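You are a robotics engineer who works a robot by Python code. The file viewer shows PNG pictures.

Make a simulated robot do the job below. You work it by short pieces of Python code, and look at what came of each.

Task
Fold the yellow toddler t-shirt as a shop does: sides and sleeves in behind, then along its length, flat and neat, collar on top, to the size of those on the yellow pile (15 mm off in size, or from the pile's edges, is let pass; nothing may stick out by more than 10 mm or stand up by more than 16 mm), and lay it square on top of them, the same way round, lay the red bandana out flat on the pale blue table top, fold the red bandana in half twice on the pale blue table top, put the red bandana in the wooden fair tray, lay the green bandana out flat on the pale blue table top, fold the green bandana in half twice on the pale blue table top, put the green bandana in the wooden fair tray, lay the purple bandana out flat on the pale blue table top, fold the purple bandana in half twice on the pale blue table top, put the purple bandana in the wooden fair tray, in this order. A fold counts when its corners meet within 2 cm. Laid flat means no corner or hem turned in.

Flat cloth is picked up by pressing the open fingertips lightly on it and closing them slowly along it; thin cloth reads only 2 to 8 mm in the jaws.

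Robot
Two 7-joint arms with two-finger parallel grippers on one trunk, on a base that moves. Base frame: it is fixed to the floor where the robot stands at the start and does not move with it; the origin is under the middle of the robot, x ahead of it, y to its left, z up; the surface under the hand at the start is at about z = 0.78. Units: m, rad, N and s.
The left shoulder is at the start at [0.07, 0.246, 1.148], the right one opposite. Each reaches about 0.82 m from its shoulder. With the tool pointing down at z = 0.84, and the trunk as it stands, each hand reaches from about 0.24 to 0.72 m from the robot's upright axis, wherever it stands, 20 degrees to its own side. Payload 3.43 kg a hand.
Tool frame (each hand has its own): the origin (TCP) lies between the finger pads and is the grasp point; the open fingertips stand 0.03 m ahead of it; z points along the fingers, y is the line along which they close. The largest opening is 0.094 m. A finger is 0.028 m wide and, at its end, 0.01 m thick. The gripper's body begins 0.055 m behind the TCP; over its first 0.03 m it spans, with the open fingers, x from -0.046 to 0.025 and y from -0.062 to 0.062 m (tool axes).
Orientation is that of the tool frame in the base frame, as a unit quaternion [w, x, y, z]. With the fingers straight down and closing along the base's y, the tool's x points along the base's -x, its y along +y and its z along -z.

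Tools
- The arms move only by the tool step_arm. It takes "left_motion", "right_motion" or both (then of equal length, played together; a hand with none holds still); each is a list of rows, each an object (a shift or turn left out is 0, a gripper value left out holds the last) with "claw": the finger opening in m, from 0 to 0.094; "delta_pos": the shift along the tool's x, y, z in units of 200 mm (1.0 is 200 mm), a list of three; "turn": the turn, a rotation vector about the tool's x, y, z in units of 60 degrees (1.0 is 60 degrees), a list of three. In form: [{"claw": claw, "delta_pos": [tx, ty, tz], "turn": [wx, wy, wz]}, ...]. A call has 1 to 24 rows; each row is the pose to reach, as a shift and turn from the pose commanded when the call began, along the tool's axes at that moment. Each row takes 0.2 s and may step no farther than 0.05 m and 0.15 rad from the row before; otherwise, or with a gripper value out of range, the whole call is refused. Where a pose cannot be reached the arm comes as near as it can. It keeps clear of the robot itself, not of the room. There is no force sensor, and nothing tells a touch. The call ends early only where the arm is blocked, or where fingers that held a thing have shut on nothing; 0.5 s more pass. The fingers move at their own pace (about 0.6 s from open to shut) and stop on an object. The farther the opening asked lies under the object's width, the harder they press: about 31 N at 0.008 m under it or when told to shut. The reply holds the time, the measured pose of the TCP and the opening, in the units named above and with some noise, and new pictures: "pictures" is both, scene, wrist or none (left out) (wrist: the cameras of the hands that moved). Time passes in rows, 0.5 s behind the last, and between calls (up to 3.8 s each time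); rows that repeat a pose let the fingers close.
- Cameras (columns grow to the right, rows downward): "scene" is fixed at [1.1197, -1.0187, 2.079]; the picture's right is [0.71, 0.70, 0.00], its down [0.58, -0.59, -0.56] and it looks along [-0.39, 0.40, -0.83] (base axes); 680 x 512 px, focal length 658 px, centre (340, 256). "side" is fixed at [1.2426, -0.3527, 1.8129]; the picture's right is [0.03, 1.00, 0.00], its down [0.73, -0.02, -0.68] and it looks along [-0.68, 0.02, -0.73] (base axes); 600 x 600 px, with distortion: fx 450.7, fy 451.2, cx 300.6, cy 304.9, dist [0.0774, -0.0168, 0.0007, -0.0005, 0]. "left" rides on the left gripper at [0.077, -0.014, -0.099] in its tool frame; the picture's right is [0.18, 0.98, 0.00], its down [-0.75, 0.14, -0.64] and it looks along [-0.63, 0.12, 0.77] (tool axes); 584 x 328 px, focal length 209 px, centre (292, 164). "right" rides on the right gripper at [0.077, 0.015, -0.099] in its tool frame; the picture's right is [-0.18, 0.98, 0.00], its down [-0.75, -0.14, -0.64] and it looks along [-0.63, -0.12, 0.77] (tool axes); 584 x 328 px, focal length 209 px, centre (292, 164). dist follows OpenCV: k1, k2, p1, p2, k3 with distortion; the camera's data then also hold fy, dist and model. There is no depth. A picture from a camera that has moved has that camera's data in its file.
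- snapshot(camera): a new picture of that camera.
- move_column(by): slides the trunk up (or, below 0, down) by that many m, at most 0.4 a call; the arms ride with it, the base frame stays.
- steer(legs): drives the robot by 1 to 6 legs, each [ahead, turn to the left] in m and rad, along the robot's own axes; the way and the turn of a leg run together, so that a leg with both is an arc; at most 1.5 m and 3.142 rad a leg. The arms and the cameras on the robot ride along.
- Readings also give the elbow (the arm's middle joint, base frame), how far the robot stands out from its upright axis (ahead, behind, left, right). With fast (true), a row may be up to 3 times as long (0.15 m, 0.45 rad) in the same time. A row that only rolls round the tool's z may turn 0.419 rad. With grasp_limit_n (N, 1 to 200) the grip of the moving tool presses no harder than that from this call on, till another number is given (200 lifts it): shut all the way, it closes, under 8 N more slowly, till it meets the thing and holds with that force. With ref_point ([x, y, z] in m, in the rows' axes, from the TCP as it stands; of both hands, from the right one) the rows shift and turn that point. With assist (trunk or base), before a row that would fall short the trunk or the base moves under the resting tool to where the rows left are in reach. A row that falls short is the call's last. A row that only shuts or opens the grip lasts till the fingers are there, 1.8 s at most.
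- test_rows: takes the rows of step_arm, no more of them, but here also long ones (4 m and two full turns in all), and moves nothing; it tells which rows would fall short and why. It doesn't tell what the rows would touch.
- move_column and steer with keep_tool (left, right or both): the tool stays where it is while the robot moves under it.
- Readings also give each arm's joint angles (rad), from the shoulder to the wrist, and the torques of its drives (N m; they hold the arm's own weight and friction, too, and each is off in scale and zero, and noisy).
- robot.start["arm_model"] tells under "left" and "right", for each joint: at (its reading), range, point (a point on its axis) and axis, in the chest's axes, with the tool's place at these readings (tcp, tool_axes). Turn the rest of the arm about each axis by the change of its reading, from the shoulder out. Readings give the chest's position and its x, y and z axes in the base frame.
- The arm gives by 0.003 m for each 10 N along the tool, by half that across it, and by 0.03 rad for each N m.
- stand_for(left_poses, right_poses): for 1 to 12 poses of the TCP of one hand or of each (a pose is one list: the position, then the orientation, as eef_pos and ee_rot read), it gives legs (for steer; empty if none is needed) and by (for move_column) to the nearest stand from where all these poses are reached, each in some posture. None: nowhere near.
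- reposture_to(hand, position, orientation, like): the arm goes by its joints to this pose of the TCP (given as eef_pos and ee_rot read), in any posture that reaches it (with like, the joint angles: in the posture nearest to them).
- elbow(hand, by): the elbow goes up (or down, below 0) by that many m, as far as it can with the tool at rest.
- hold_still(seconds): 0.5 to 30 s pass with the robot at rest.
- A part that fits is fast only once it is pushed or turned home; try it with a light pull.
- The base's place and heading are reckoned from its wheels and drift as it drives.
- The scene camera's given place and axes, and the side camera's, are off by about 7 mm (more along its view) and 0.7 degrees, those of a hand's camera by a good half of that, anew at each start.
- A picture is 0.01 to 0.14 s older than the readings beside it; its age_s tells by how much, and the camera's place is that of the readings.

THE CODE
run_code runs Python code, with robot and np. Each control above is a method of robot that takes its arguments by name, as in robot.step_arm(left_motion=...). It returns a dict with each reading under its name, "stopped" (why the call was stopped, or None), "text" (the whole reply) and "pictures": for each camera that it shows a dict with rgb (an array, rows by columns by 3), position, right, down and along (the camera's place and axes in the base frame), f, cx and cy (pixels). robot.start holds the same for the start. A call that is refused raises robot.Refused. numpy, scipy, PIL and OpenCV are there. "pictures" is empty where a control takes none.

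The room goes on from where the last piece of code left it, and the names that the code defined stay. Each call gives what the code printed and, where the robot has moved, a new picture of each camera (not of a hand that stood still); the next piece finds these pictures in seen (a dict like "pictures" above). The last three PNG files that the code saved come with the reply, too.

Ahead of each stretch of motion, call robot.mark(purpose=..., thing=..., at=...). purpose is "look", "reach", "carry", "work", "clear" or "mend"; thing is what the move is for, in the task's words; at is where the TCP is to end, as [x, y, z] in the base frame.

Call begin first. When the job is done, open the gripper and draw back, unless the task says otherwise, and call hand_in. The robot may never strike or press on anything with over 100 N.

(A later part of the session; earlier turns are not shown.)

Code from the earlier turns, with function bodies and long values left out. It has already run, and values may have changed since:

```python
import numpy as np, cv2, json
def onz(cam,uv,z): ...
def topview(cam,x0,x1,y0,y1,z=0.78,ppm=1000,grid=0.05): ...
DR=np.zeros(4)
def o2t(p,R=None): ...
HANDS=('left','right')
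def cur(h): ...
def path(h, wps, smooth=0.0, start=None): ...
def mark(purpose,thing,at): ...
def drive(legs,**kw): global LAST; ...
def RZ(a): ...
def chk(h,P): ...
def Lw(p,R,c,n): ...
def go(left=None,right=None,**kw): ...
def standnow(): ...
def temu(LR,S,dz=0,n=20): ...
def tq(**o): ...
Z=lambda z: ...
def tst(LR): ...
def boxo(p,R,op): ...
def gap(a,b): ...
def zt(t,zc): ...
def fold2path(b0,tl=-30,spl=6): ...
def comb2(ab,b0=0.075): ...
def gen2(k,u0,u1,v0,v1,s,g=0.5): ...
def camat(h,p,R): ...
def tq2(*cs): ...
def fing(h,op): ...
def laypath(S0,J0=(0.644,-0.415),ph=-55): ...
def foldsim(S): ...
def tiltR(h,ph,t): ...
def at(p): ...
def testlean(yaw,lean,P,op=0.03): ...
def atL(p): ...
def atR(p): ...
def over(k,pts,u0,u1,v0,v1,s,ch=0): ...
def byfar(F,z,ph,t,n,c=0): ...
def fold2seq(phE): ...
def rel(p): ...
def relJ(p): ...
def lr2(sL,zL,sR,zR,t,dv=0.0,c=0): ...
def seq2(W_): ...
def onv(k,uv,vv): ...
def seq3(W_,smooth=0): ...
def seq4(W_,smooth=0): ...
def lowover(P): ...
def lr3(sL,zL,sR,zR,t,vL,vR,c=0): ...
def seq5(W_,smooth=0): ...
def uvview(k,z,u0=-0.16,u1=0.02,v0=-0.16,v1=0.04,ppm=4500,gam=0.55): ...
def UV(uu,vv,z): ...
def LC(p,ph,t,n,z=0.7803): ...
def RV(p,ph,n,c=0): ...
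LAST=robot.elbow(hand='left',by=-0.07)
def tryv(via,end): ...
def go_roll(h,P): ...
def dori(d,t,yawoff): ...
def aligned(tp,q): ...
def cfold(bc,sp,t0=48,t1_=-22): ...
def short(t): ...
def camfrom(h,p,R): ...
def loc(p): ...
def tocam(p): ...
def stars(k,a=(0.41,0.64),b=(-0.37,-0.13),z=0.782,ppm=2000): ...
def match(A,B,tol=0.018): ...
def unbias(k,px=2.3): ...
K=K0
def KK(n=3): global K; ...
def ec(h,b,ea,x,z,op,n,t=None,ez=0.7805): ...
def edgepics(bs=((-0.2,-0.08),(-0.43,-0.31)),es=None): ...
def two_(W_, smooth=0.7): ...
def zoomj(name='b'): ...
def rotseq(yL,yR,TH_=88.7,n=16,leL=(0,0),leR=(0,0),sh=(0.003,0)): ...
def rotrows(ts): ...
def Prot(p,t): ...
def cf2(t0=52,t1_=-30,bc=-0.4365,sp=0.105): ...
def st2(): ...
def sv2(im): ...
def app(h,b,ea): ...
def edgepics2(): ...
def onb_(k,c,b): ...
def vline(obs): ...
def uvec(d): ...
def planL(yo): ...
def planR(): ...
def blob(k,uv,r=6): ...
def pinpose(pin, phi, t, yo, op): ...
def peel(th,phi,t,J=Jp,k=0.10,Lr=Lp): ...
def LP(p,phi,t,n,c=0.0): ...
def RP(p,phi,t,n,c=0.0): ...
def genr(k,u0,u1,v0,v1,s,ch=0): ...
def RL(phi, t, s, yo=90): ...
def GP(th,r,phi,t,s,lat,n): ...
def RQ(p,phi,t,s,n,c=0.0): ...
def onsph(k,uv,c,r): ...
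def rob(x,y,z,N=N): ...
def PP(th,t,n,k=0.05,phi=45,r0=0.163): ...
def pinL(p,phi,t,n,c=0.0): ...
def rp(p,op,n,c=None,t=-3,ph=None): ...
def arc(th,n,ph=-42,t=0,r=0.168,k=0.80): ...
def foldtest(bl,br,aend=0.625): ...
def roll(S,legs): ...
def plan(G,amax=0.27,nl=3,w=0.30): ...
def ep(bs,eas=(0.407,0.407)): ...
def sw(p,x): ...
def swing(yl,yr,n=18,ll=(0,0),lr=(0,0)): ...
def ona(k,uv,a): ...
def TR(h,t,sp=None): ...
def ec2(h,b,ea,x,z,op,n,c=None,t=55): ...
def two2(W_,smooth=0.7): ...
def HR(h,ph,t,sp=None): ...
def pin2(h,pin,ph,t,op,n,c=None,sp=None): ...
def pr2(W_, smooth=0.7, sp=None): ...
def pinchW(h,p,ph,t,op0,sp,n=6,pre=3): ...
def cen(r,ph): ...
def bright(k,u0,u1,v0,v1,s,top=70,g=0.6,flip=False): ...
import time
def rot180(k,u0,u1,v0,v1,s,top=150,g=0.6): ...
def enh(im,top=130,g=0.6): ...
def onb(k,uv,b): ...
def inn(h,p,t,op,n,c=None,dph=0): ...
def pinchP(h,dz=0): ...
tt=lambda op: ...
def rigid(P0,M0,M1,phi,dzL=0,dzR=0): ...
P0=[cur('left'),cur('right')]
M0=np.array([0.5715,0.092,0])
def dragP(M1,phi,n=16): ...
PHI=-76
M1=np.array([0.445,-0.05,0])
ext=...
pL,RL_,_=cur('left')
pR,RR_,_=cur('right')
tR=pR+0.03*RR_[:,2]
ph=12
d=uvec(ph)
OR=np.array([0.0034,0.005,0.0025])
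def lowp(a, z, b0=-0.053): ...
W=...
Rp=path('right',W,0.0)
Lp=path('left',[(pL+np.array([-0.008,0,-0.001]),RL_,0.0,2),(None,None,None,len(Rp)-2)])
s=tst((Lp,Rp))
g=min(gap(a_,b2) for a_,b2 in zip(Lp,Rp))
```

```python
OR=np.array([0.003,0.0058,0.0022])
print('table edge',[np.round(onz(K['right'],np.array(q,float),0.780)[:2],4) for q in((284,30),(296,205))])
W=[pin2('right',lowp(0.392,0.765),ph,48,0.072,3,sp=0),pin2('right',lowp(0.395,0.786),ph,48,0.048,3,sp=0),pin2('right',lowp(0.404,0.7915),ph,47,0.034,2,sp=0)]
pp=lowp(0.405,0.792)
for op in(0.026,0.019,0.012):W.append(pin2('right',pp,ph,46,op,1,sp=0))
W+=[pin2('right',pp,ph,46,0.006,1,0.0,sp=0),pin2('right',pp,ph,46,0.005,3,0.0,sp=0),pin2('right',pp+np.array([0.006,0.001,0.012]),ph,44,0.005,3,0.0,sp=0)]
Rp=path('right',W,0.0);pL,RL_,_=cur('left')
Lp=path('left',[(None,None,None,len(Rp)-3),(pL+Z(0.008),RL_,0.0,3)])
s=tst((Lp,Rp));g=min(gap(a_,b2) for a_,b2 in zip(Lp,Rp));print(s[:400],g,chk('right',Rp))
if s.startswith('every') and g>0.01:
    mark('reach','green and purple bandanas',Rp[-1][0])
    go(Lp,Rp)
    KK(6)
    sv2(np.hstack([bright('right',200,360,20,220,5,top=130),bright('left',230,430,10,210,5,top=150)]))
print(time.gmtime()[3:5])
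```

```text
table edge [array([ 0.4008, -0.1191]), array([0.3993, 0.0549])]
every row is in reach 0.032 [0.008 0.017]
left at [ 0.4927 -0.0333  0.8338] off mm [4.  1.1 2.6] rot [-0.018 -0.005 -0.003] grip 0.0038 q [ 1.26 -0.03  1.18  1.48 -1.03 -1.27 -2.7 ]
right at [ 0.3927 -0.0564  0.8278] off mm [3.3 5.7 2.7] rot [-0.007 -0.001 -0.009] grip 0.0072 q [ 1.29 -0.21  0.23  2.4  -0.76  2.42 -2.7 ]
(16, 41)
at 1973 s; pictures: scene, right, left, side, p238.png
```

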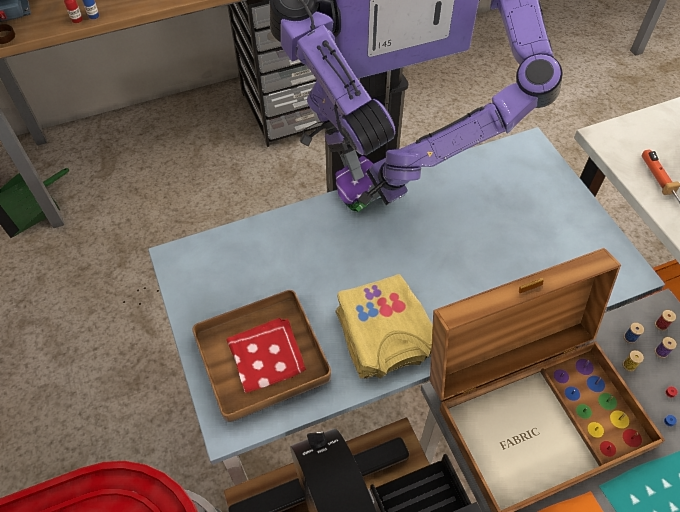

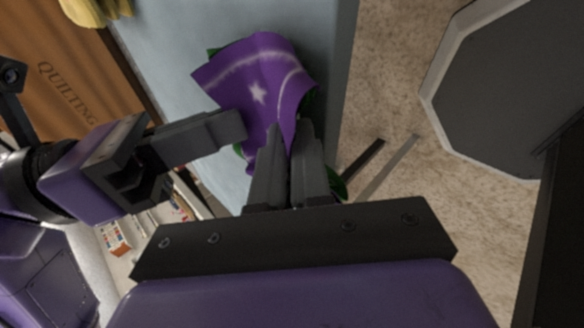

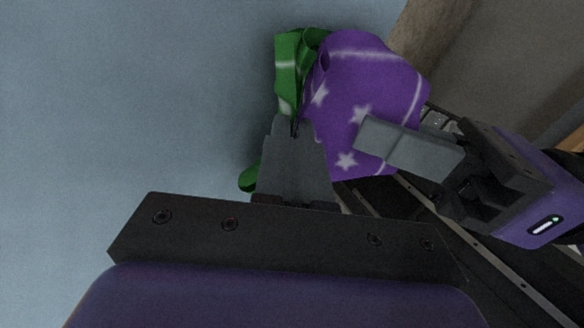

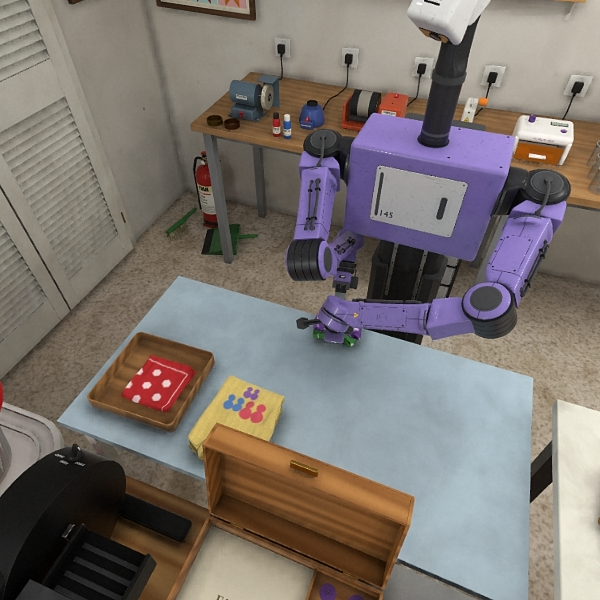

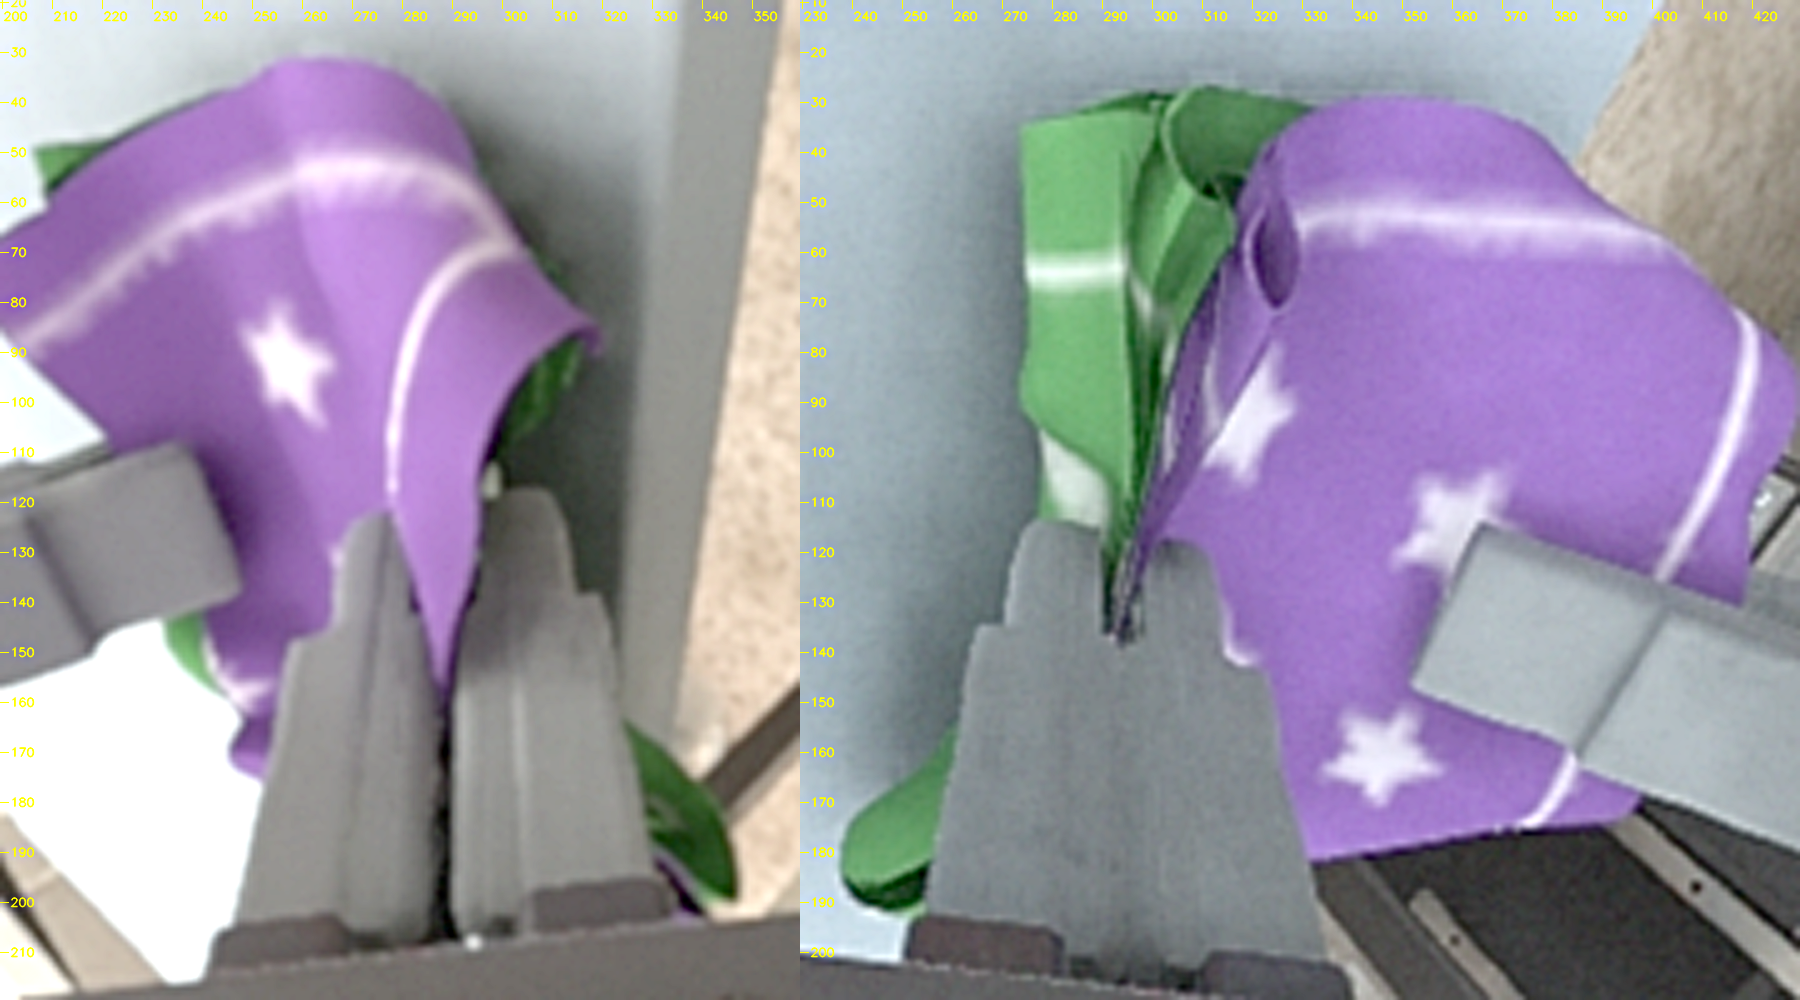

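```python
def ham(M,phi,span,tL,tR,c=0.0,n=1):
    M=np.array(M,float);e=uvec(phi+90)
    return Lw(M+e*span/2,HR('left',phi-90,tL,0),c,n),Lw(M-e*span/2,HR('right',phi+90,tR,0),c,n)
tl=cur('left')[0]+0.03*cur('left')[1][:,2];tr_=cur('right')[0]+0.03*cur('right')[1][:,2];print(tl,tr_,np.linalg.norm(tl-tr_),np.degrees(np.arctan2(*(tl-tr_)[[1,0]]))-90)
Ms=(tl+tr_)/2
ws=[ham(Ms+[0.006,0,0.035],-76,0.067,26,42,n=4),ham(Ms+[0.035,0.015,0.075],-58,0.067,28,38,n=4),ham([0.53,0.0,0.895],-28,0.067,30,35,n=5),ham([0.585,0.03,0.905],4,0.067,30,35,n=6)]
Lp=path('left',[w[0] for w in ws],0.8);Rp=path('right',[w[1] for w in ws],0.8)
s=tst((Lp,Rp));g=min(gap(a_,b2) for a_,b2 in zip(Lp,Rp));print(s[:400],g,chk('left',Lp),chk('right',Rp))
if s.startswith('every') and g>0.01:
    mark('carry','green and purple bandanas',Rp[-1][0])
    go(Lp,Rp)
    KK(4)
    sv2(np.hstack([bright('right',180,380,10,210,4,top=130),bright('left',220,430,10,210,4,top=150)]))
    for S in((0.27,-0.235,-10),(0.27,-0.235,-14),(0.27,-0.235,-5)):
        ws=[ham([0.70,-0.39,0.905],0,0.067,30,35,n=2),ham([0.785,-0.435,0.88],0,0.067,30,35,n=3),ham([0.785,-0.435,0.803],0,0.08,26,36,n=3),ham([0.785,-0.435,0.81],0,0.13,20,25,0.03,n=2)]
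        print(S,temu((path('left',[w[0] for w in ws],start=ws[0][0][:3]),path('right',[w[1] for w in ws],start=ws[0][1][:3])),S))
    legs=plan(np.array([0.27,-0.235,-10.]))
```

```text
[ 0.47588394 -0.03756597  0.80421648] [ 0.40975905 -0.05785122  0.80353665] 0.06916974996695678 -72.94546786132369
right hand would fall short: row 4, 5, 6, 7, 8, 9, 10, 11, 12, 13, 14, 15, 16, 17, 18, 19 (row 4: joint 4 at its end (1 is at the shoulder); short by 0.009 m and 0.017 rad; the last pose is in reach with the trunk moved by -0.2 m; with assist the robot looks for a place from which the rows are in reach) 0.046 [0.014 0.105] [0.015 0.105]
at 1973 s; pictures: scene, side
```

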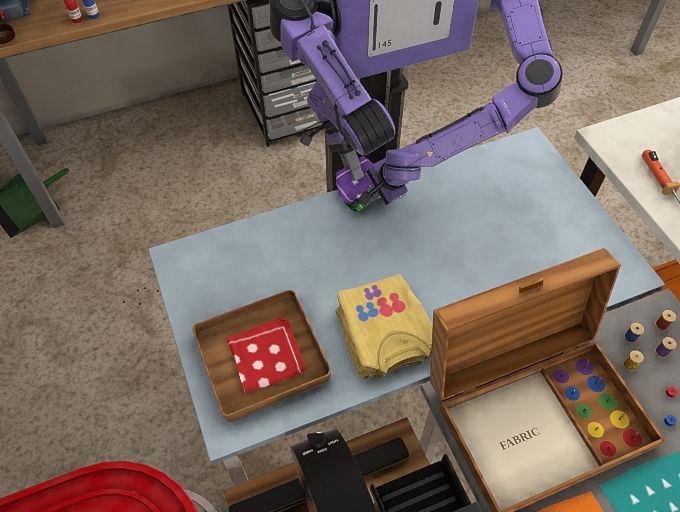

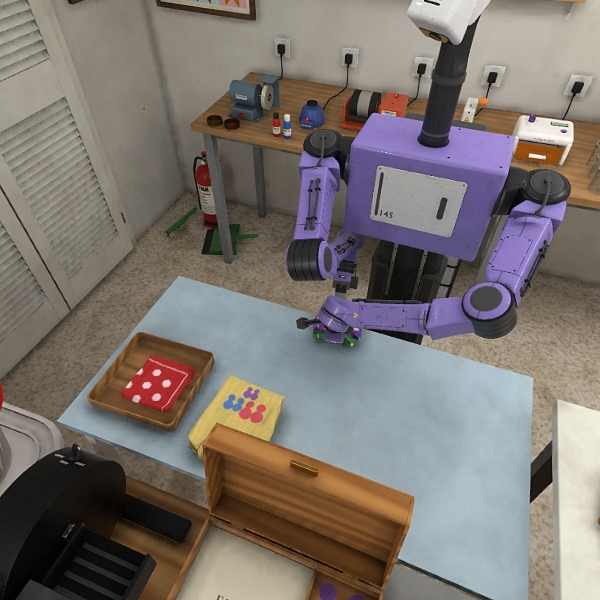

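```python
def hp(ws,sm=0.8): return path('left',[w[0] for w in ws],sm),path('right',[w[1] for w in ws],sm)
C={}
for nm,ws in dict(
 A=[ham(Ms+[0.03,0.025,0.018],-71,0.067,26,40,n=4),ham([0.53,0.03,0.845],-52,0.067,28,32,n=5),ham([0.585,0.06,0.87],-25,0.067,28,30,n=5),ham([0.62,0.06,0.895],4,0.067,30,32,n=5)],
 B=[ham(Ms+[0.03,0.025,0.012],-71,0.067,26,36,n=4),ham([0.53,0.03,0.83],-52,0.067,28,26,n=5),ham([0.585,0.06,0.86],-25,0.067,28,24,n=5),ham([0.62,0.06,0.89],4,0.067,30,26,n=5)],
 C=[ham(Ms+[0.04,0.02,0.02],-73,0.067,26,42,n=4),ham([0.56,0.01,0.855],-62,0.067,26,32,n=5),ham([0.61,0.05,0.875],-30,0.067,28,26,n=5),ham([0.63,0.06,0.895],4,0.067,30,30,n=5)]).items():
    C[nm]=hp(ws);print(nm,tst(C[nm])[:330],min(gap(a_,b2) for a_,b2 in zip(*C[nm])),chk('right',C[nm][1]))
```

```text
A every row is in reach 0.04 [0.017 0.101]
B every row is in reach 0.029 [0.016 0.101]
C every row is in reach 0.032 [0.019 0.119]
at 1973 s; pictures: scene, side
```

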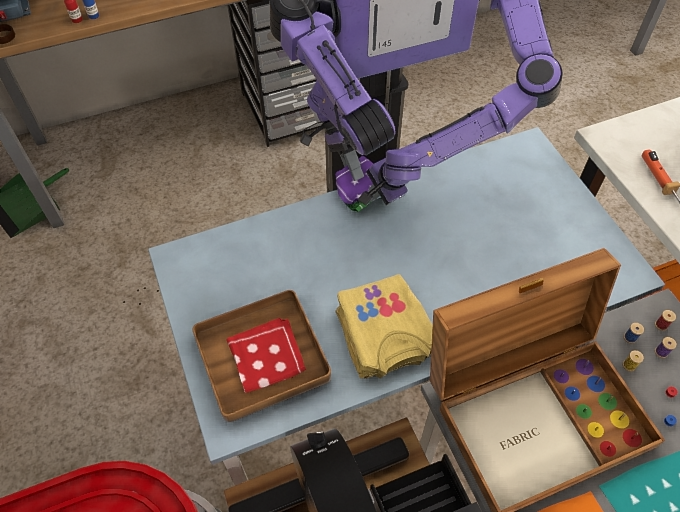

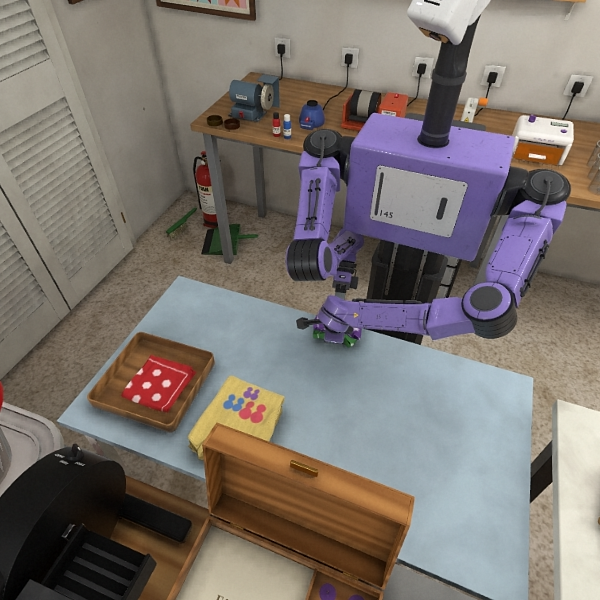

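```python
Lp,Rp=C['A']
mark('carry','green and purple bandanas',Rp[-1][0])
go(Lp,Rp)
KK(4)
sv2(np.hstack([bright('right',180,380,10,210,4,top=130),bright('left',220,430,10,210,4,top=150)]))
for S in((0.27,-0.235,-10),(0.27,-0.235,-14),(0.27,-0.235,-5)):
    ws=[ham([0.70,-0.36,0.895],-3,0.067,30,32,n=2),ham([0.785,-0.435,0.88],0,0.067,30,35,n=3),ham([0.785,-0.435,0.803],0,0.08,26,36,n=3),ham([0.785,-0.435,0.81],0,0.13,20,25,0.03,n=2)]
    print(S,temu((path('left',[w[0] for w in ws],start=ws[0][0][:3]),path('right',[w[1] for w in ws],start=ws[0][1][:3])),S))
legs=plan(np.array([0.27,-0.235,-10.]))
print(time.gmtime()[3:5])
```

```text
left at [0.6211 0.11   0.9218] off mm [4.5 1.6 0.8] rot [-0.02  -0.006 -0.012] grip 0.0038 q [ 1.57  0.7   1.1   2.05 -1.51 -0.72 -1.57]
right at [0.6273 0.0139 0.9221] off mm [3.9 3.1 1.7] rot [-0.005  0.    -0.009] grip 0.0072 q [ 2.05  0.51  0.54  2.03 -0.55 -0.32 -2.64]
(0.27, -0.235, -10) every row is in reach
(0.27, -0.235, -14) every row is in reach
(0.27, -0.235, -5) every row is in reach
[[-0.111 -1.143]
 [ 0.387 -0.216]
 [ 0.021  1.186]] [  0.27   -0.235 -10.034] a [0.14 0.27] h [-78.  -7.]
(16, 43)
at 1977 s; pictures: scene, right, left, side, p239.png
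```

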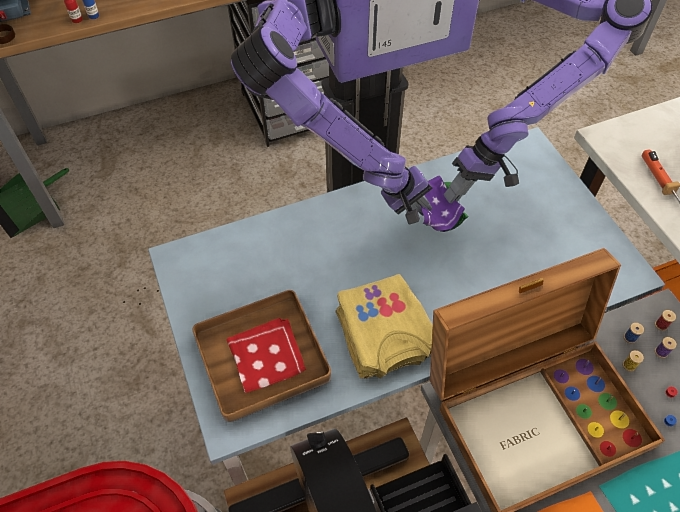

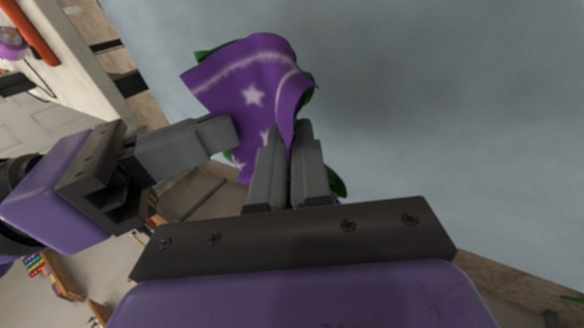

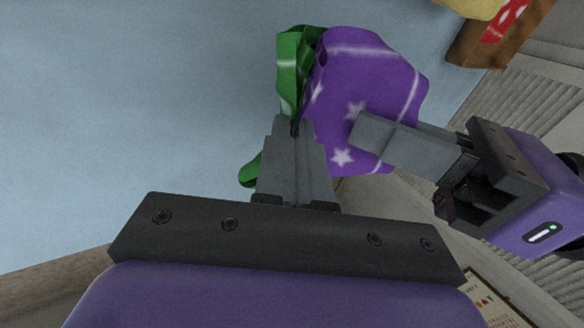

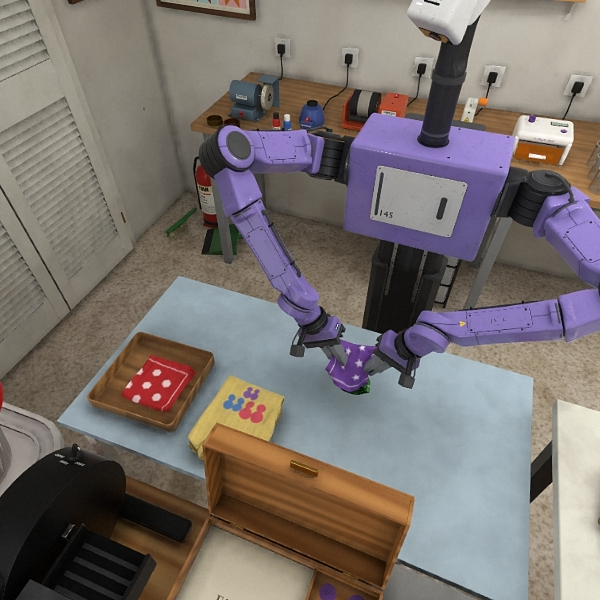

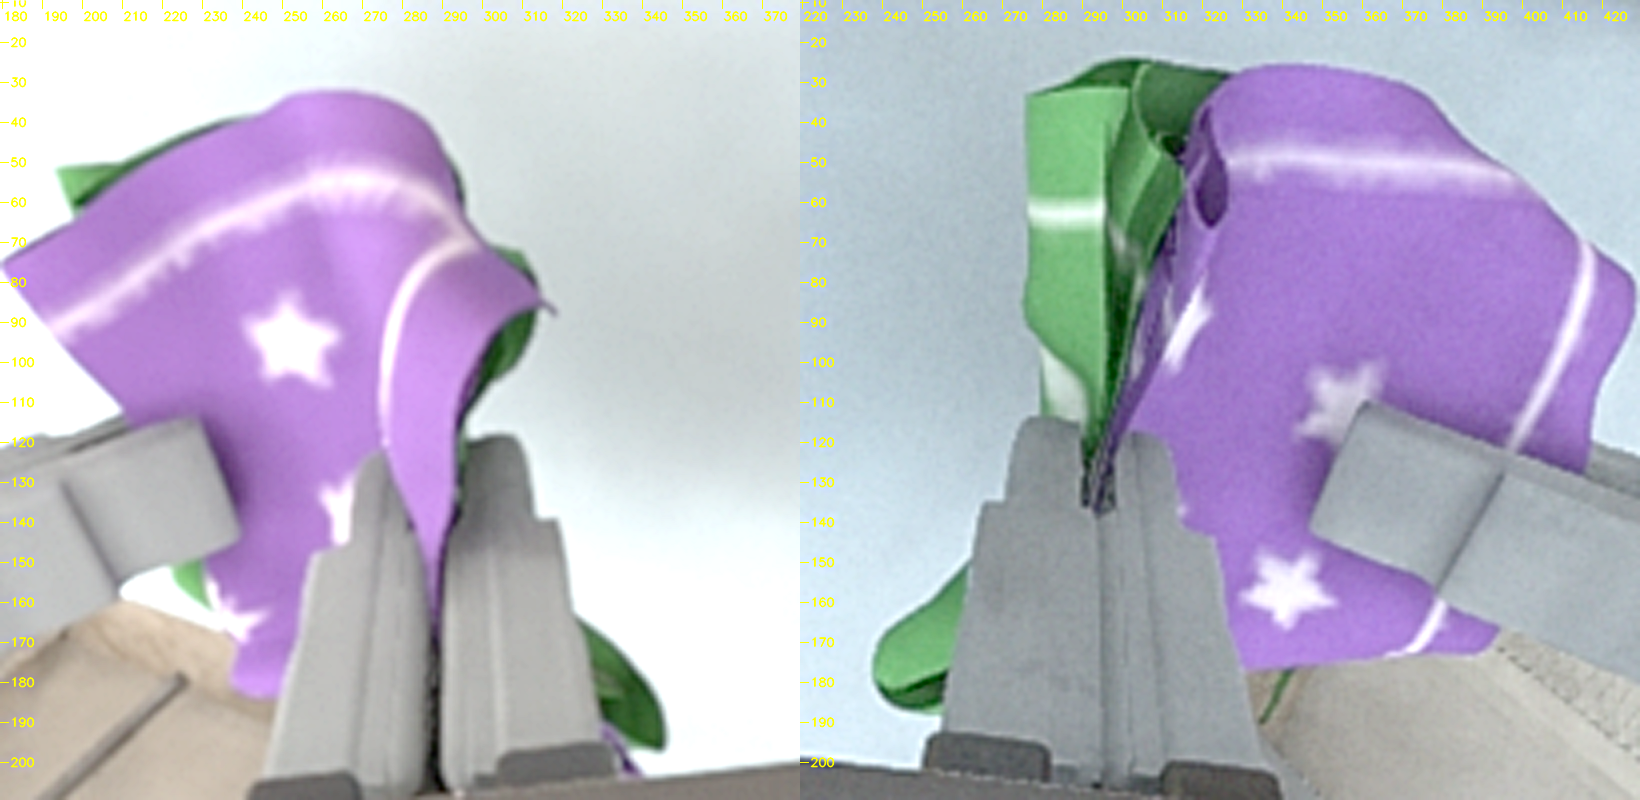

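```python
foot=onz(K['side'],np.array([228.,262]),0.0);print('bench foot',np.round(foot,2),LAST['stands out'],[np.round(o2t(np.array(LAST[h+'_elbow']),np.eye(3))[0],2) for h in HANDS if h+'_elbow' in LAST])
if foot[0]<-0.55:
    mark('carry','green and purple bandanas',[0.66,-0.38,0.92])
    drive(legs)
    KK(5)
    sv2(np.hstack([topview(K[k],0.62,0.93,-0.58,-0.28,0.792,1500,0.02) for k in('side','scene','right')]))
    sv2(np.hstack([topview(K[k],0.62,0.93,-0.58,-0.28,0.817,1500,0.02) for k in('side','scene','right')]))
    print(standnow(),DR)
```

```text
bench foot [-0.45 -0.96  0.  ] [0.51, 0.27, 0.49, 0.45] [array([0.53, 0.5 , 1.22]), array([ 0.54, -0.28,  1.34])]
at 1977 s; pictures: none, as the robot has not moved
```

```python
mark('carry','green and purple bandanas',[0.66,-0.38,0.92])
drive(legs)
KK(5)
sv2(np.hstack([topview(K[k],0.62,0.93,-0.58,-0.28,0.792,1500,0.02) for k in('side','scene','right')]))
sv2(np.hstack([topview(K[k],0.62,0.93,-0.58,-0.28,0.817,1500,0.02) for k in('side','scene','right')]))
print(standnow(),DR)
```

```text
[0.1561, -0.3124, -0.561] [0.51, 0.27, 0.49, 0.45]
left at [ 0.6654 -0.2741  0.922 ] off mm [4.6 1.2 1. ] rot [-0.021 -0.001 -0.01 ] grip 0.0038 q [ 1.57  0.7   1.1   2.05 -1.51 -0.72 -1.57]
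right at [ 0.6579 -0.37    0.9218] off mm [4.8 2.9 1.4] rot [-0.004 -0.    -0.012] grip 0.0072 q [ 2.05  0.51  0.54  2.03 -0.55 -0.32 -2.63]
[ 0.26889374 -0.23594332 -8.63124279  1.2375    ] [ 0.00239721 -0.01176737  0.00675738  0.        ]
at 1997 s; pictures: scene, right, left, side, p240.png, p241.png
```

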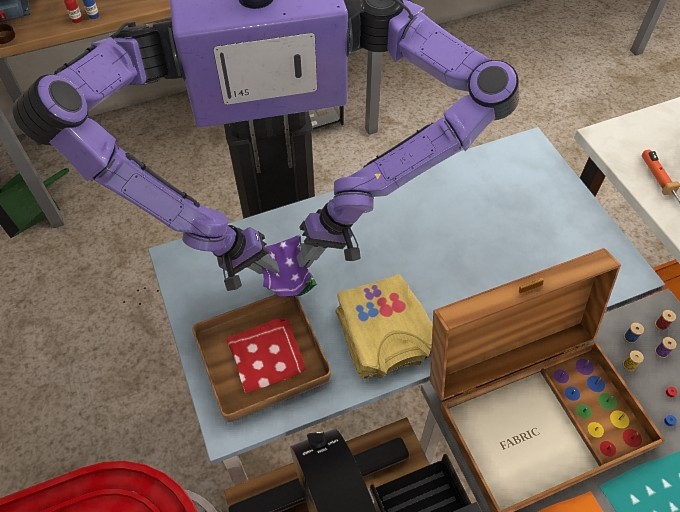

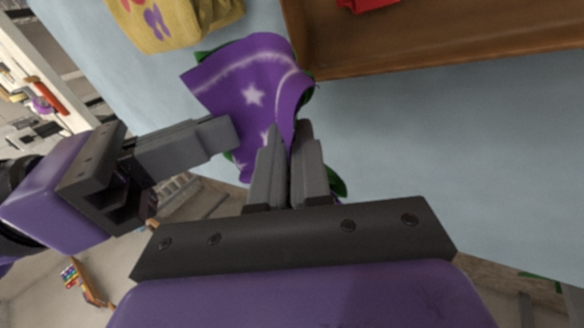

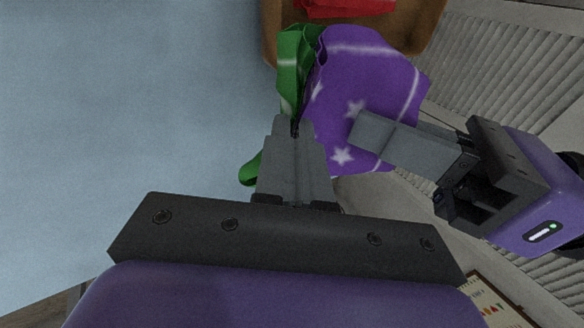

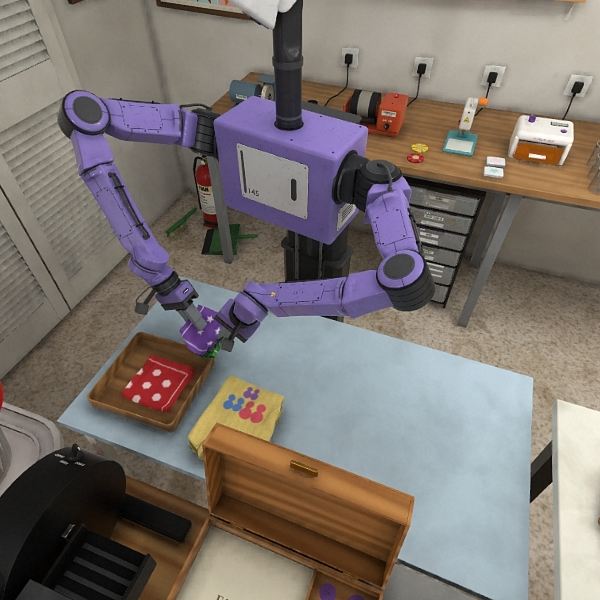

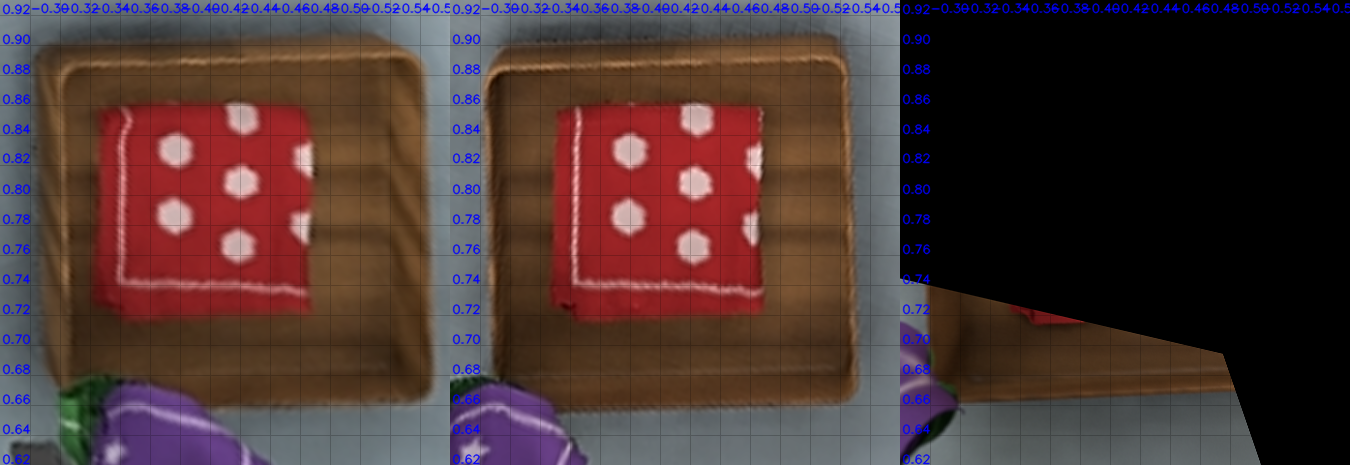

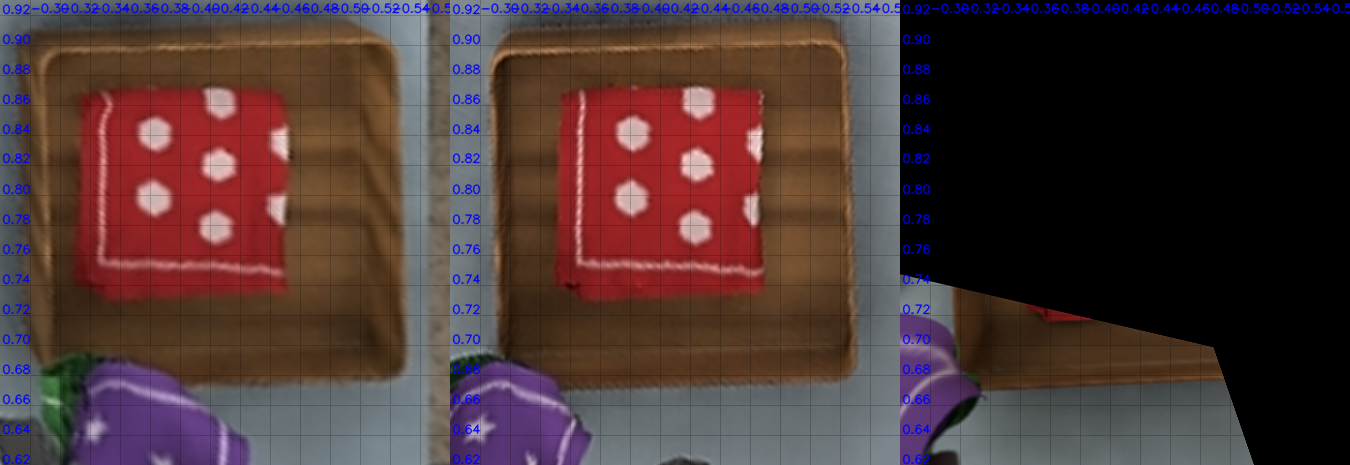

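```python
DR[0]+=0.003;DR[1]+=0.004
KK(12)
sv2(np.vstack([bright('right',325,405,0,25,14,top=110),bright('left',285,365,0,30,14,top=110)]))
sv2(np.hstack([enh(topview(K[k],0.70,0.76,-0.39,-0.33,0.790,9000,0.01),170) for k in('side','scene')]))
print(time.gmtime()[3:5])
```

```text
(16, 45)
at 1997 s; pictures: p242.png, p243.png
```

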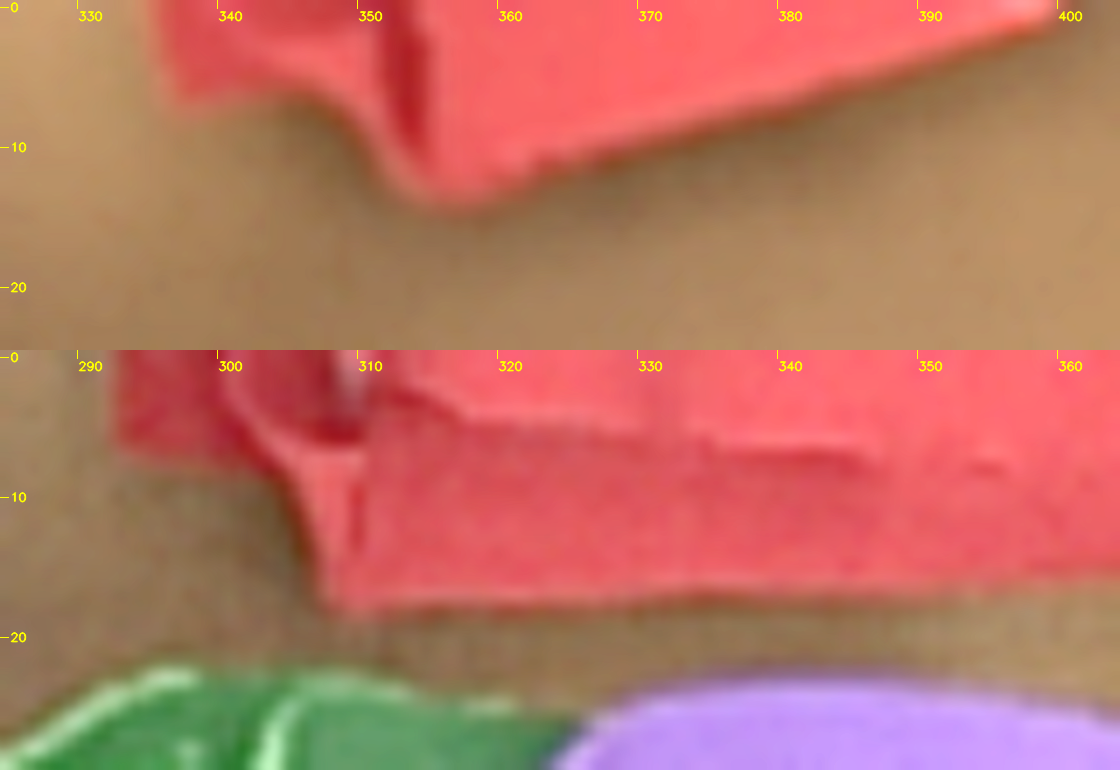

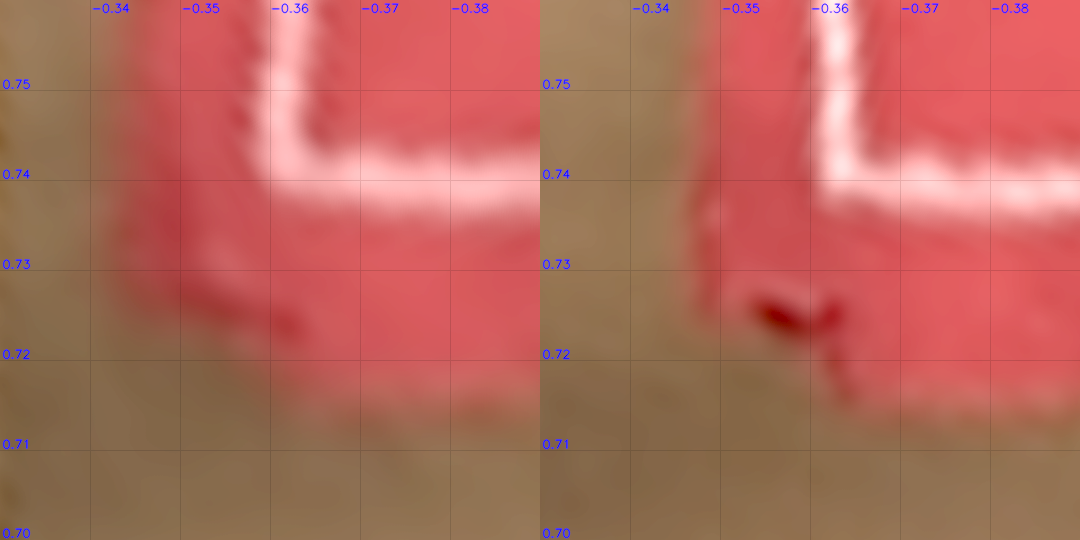

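```python
print('red bottom tip',tq(right=(337,6.5),left=(293,7)),'ear fold',tq(right=(356,14),left=(308,18)),'ear tip?',tq(right=(351,1.5),left=(310,6.3)))
OM=np.array([0.0047,0.002,0.0012])
MT=np.array([0.805,-0.440,0])
ws=[ham(np.array([0.755,-0.402,0.888])-OM,-2,0.067,29,33,n=6),ham(MT+Z(0.858)-OM,0,0.068,28,35,n=4),ham(MT+Z(0.826)-OM,0,0.070,27,35,n=4)]
Lp,Rp=hp(ws,0.9)
ext=[ham(MT+Z(0.802)-OM,0,0.088,26,36,n=3),ham(MT+Z(0.825)-OM,0,0.15,22,26,0.025,n=3)]
s=tst(hp(ws+ext,0));print(s[:400],chk('left',Lp))
if s.startswith('every'):
    mark('carry','green and purple bandanas',Rp[-1][0])
    go(Lp,Rp)
    KK(5)
    sv2(np.hstack([bright('right',160,420,0,220,3,top=130),bright('left',200,460,0,220,3,top=130)]))
    sv2(np.hstack([enh(topview(K[k],0.66,0.92,-0.57,-0.30,0.815,2200,0.02),190) for k in('side','scene')]))
```

```text
red bottom tip (array([ 0.7263, -0.3459,  0.783 ]), [0.9, 0.9]) ear fold (array([ 0.7179, -0.3633,  0.7857]), [1.4, 1.4]) ear tip? (array([ 0.7278, -0.3612,  0.7894]), [1.6, 1.6])
every row is in reach [0.02 0.01]
left at [ 0.8036 -0.3956  0.8556] off mm [ 3.3 -2.2  4.1] rot [-0.02  -0.005 -0.015] grip 0.0038 q [ 1.32  0.12  1.27  1.08 -1.13 -0.85 -1.94]
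right at [ 0.8038 -0.4934  0.8513] off mm [3.5 0.8 1.9] rot [-0.002 -0.002 -0.015] grip 0.0072 q [ 1.44  0.61  1.03  1.12 -0.34 -1.05 -2.97]
at 2002 s; pictures: scene, right, left, side, p244.png, p245.png
```

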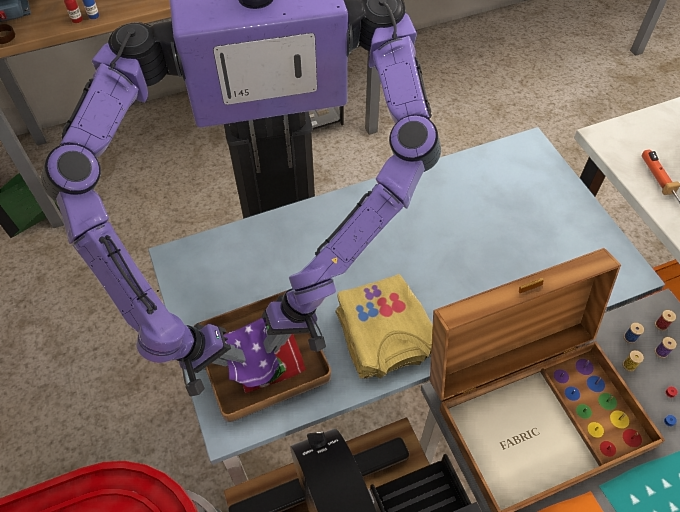

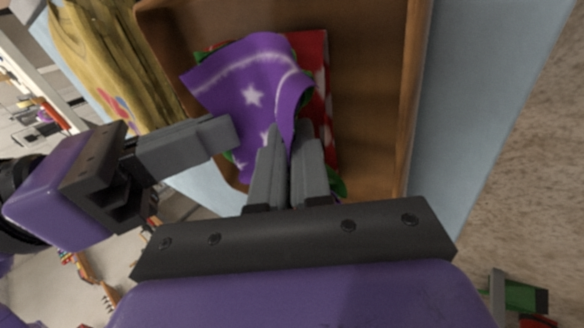

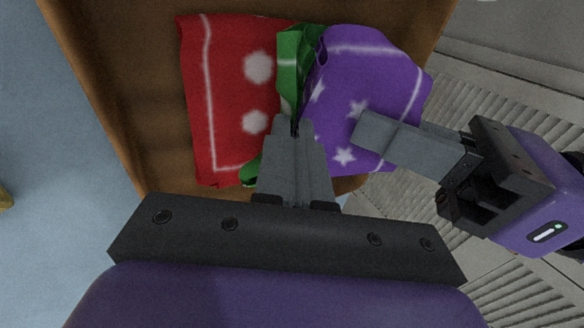

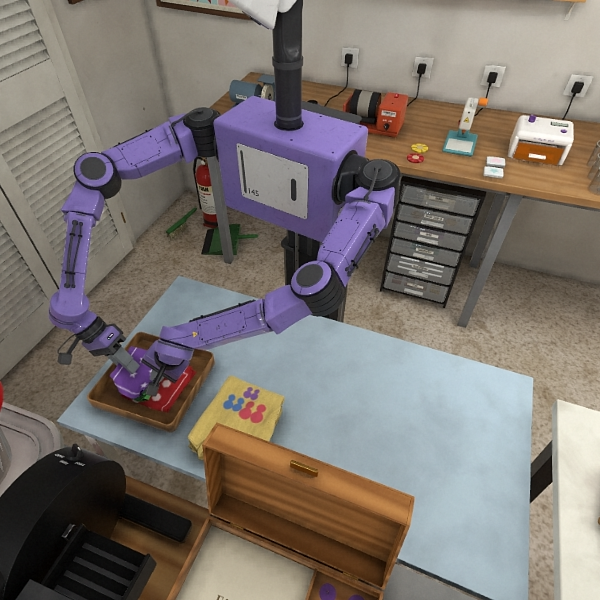

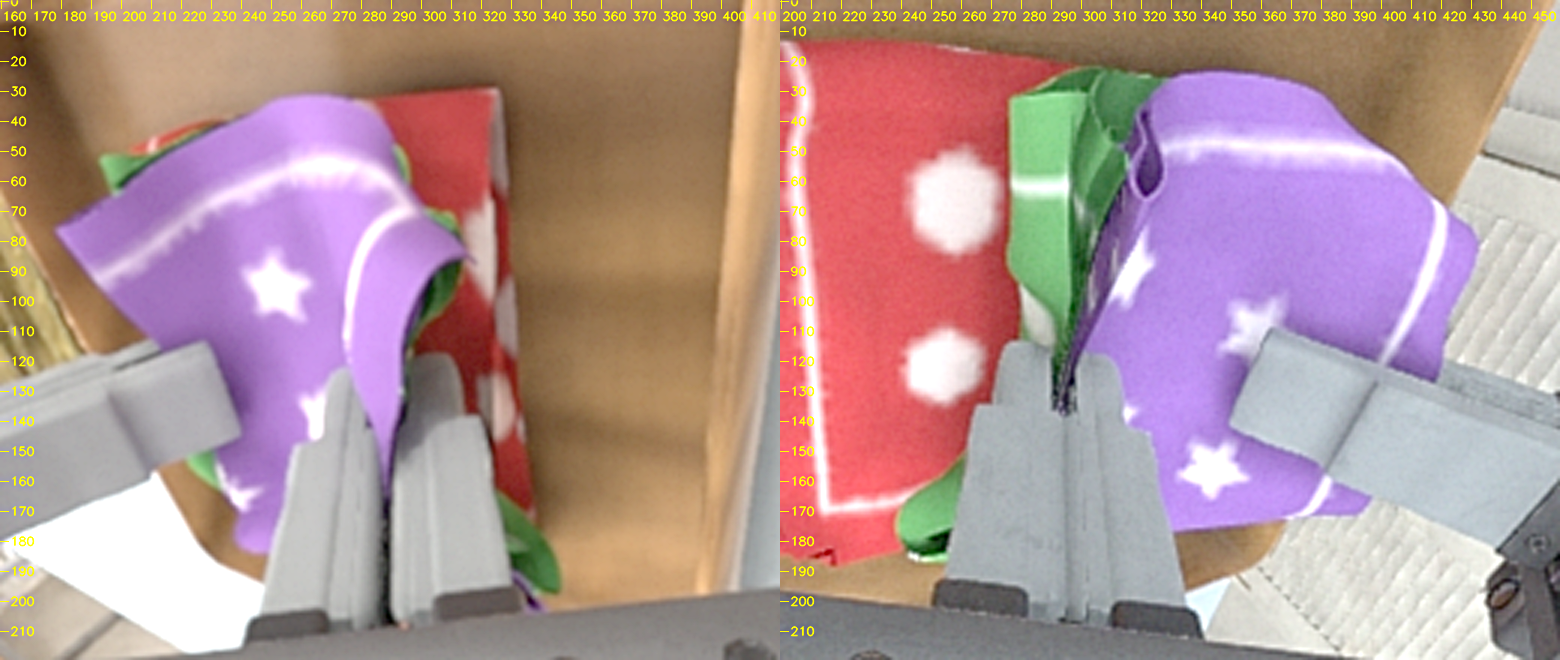

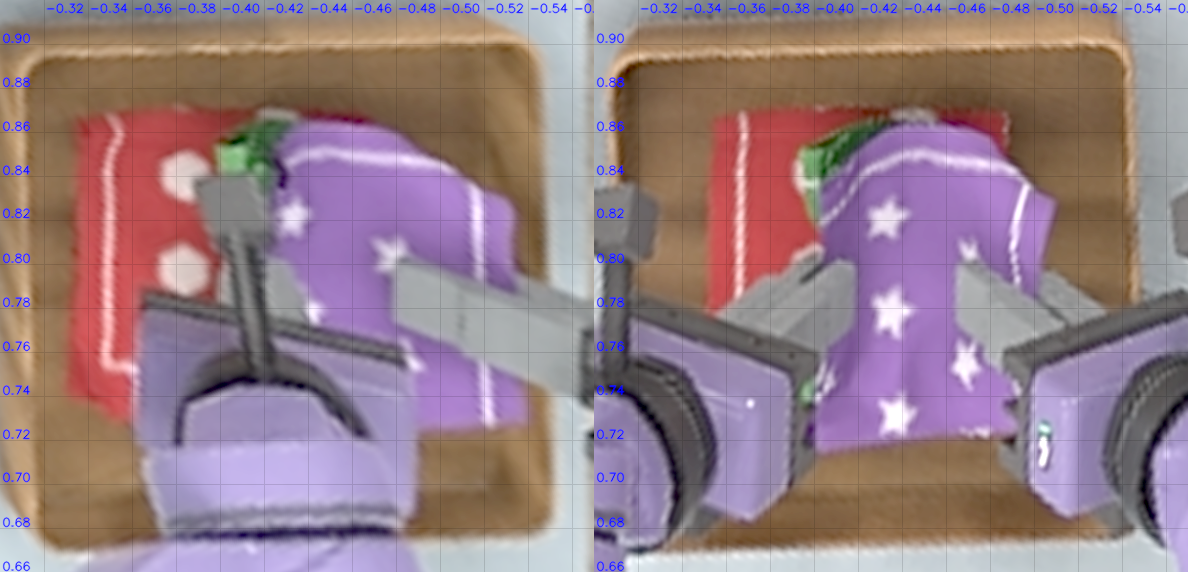

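```python
OL=np.array([0.0033,-0.0022,0.004]);OR=np.array([0.0035,0.0008,0.002])
aT=0.805;bL=-0.392;bR=-0.478
def LL(b,z,t,c,n): return Lw(np.array([aT,b,z])-OL,HR('left',-90,t,0),c,n)
def RR(b,z,t,c,n): return Lw(np.array([aT,b,z])-OR,HR('right',90,t,0),c,n)
Lp=path('left',[LL(bL-0.006,0.813,27,0.0,3),LL(bL,0.801,26,0.0,4)],0.0);Rp=path('right',[RR(bR+0.006,0.812,36,0.0,3),RR(bR,0.801,38,0.0,4)],0.0)
pin_=np.array([aT,bL-0.002,0.802])-OL
L2=path('left',[inn('left',pin_,22,0.014,2),inn('left',pin_,13,0.026,2),inn('left',pin_+Z(0.001),9,0.036,2),inn('left',pin_+np.array([0,0.008,0.020]),14,0.036,3),inn('left',pin_+np.array([-0.004,0.022,0.050]),22,0.036,4)],start=Lp[-1])
pr=np.array([aT,bR-0.003,0.799])-OR
R2=path('right',[pin2('right',pr,90,38,0.016,2,sp=0),pin2('right',pr+[0,-0.008,0.001],90,36,0.024,2,sp=0),pin2('right',pr+[0,-0.024,0.003],90,28,0.032,2,sp=0),pin2('right',pr+[0,-0.038,0.014],90,24,0.036,3,sp=0),pin2('right',pr+[-0.004,-0.052,0.045],90,32,0.044,4,sp=0)],start=Rp[-1])
s=tst((Lp+L2,Rp+R2));print(s[:400],min(gap(a_,b2) for a_,b2 in zip(Lp+L2,Rp+R2)))
def wall(q):
    B=boxo(*q)+OR;B=B[B[:,2]<0.822];return round(B[:,1].min(),3) if len(B) else None
print([wall(q) for q in R2])
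if s.startswith('every'):
    mark('carry','green and purple bandanas',Rp[-1][0])
    go(Lp,Rp)
    KK(3);im=np.hstack([bright('right',160,420,0,220,3,top=130),bright('left',200,460,0,220,3,top=130)])
    mark('clear','green and purple bandanas',R2[-1][0])
    go(L2,R2)
    KK(8)
    sv2(im)
    sv2(np.hstack([bright('right',170,350,20,210,4,top=110),bright('left',220,460,20,210,4,top=130)]))
    sv2(np.hstack([enh(topview(K[k],0.68,0.90,-0.56,-0.32,0.805,2800,0.02),190) for k in('side','scene')]))
print(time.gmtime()[3:5])
```

```text
every row is in reach 0.054
[-0.518, -0.52, -0.523, -0.527, -0.519, -0.527, -0.531, -0.536, -0.528, -0.532, None, None, None]
left at [ 0.8046 -0.3806  0.8279] off mm [ 2.9 -3.9  3.9] rot [-0.031 -0.003 -0.006] grip 0.0038 q [ 1.28  0.13  1.25  1.04 -1.14 -0.82 -2.  ]
right at [ 0.8042 -0.4952  0.8237] off mm [2.7 2.1 1.1] rot [ 0.     0.004 -0.01 ] grip 0.0072 q [ 1.28  0.58  1.21  0.98 -0.37 -1.14 -3.02]
left at [ 0.801  -0.3439  0.8724] off mm [ 3.3 -2.   3.3] rot [-0.023 -0.004 -0.009] grip 0.0362 q [ 1.43  0.26  1.2   1.28 -1.15 -0.9  -1.83]
right at [ 0.8004 -0.5296  0.8811] off mm [2.9 1.4 2. ] rot [-0.004 -0.006 -0.011] grip 0.0447 q [ 1.49  0.71  1.09  1.19 -0.46 -1.14 -2.87]
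(16, 48)
at 2009 s; pictures: scene, right, left, side, p246.png, p247.png, p248.png
```

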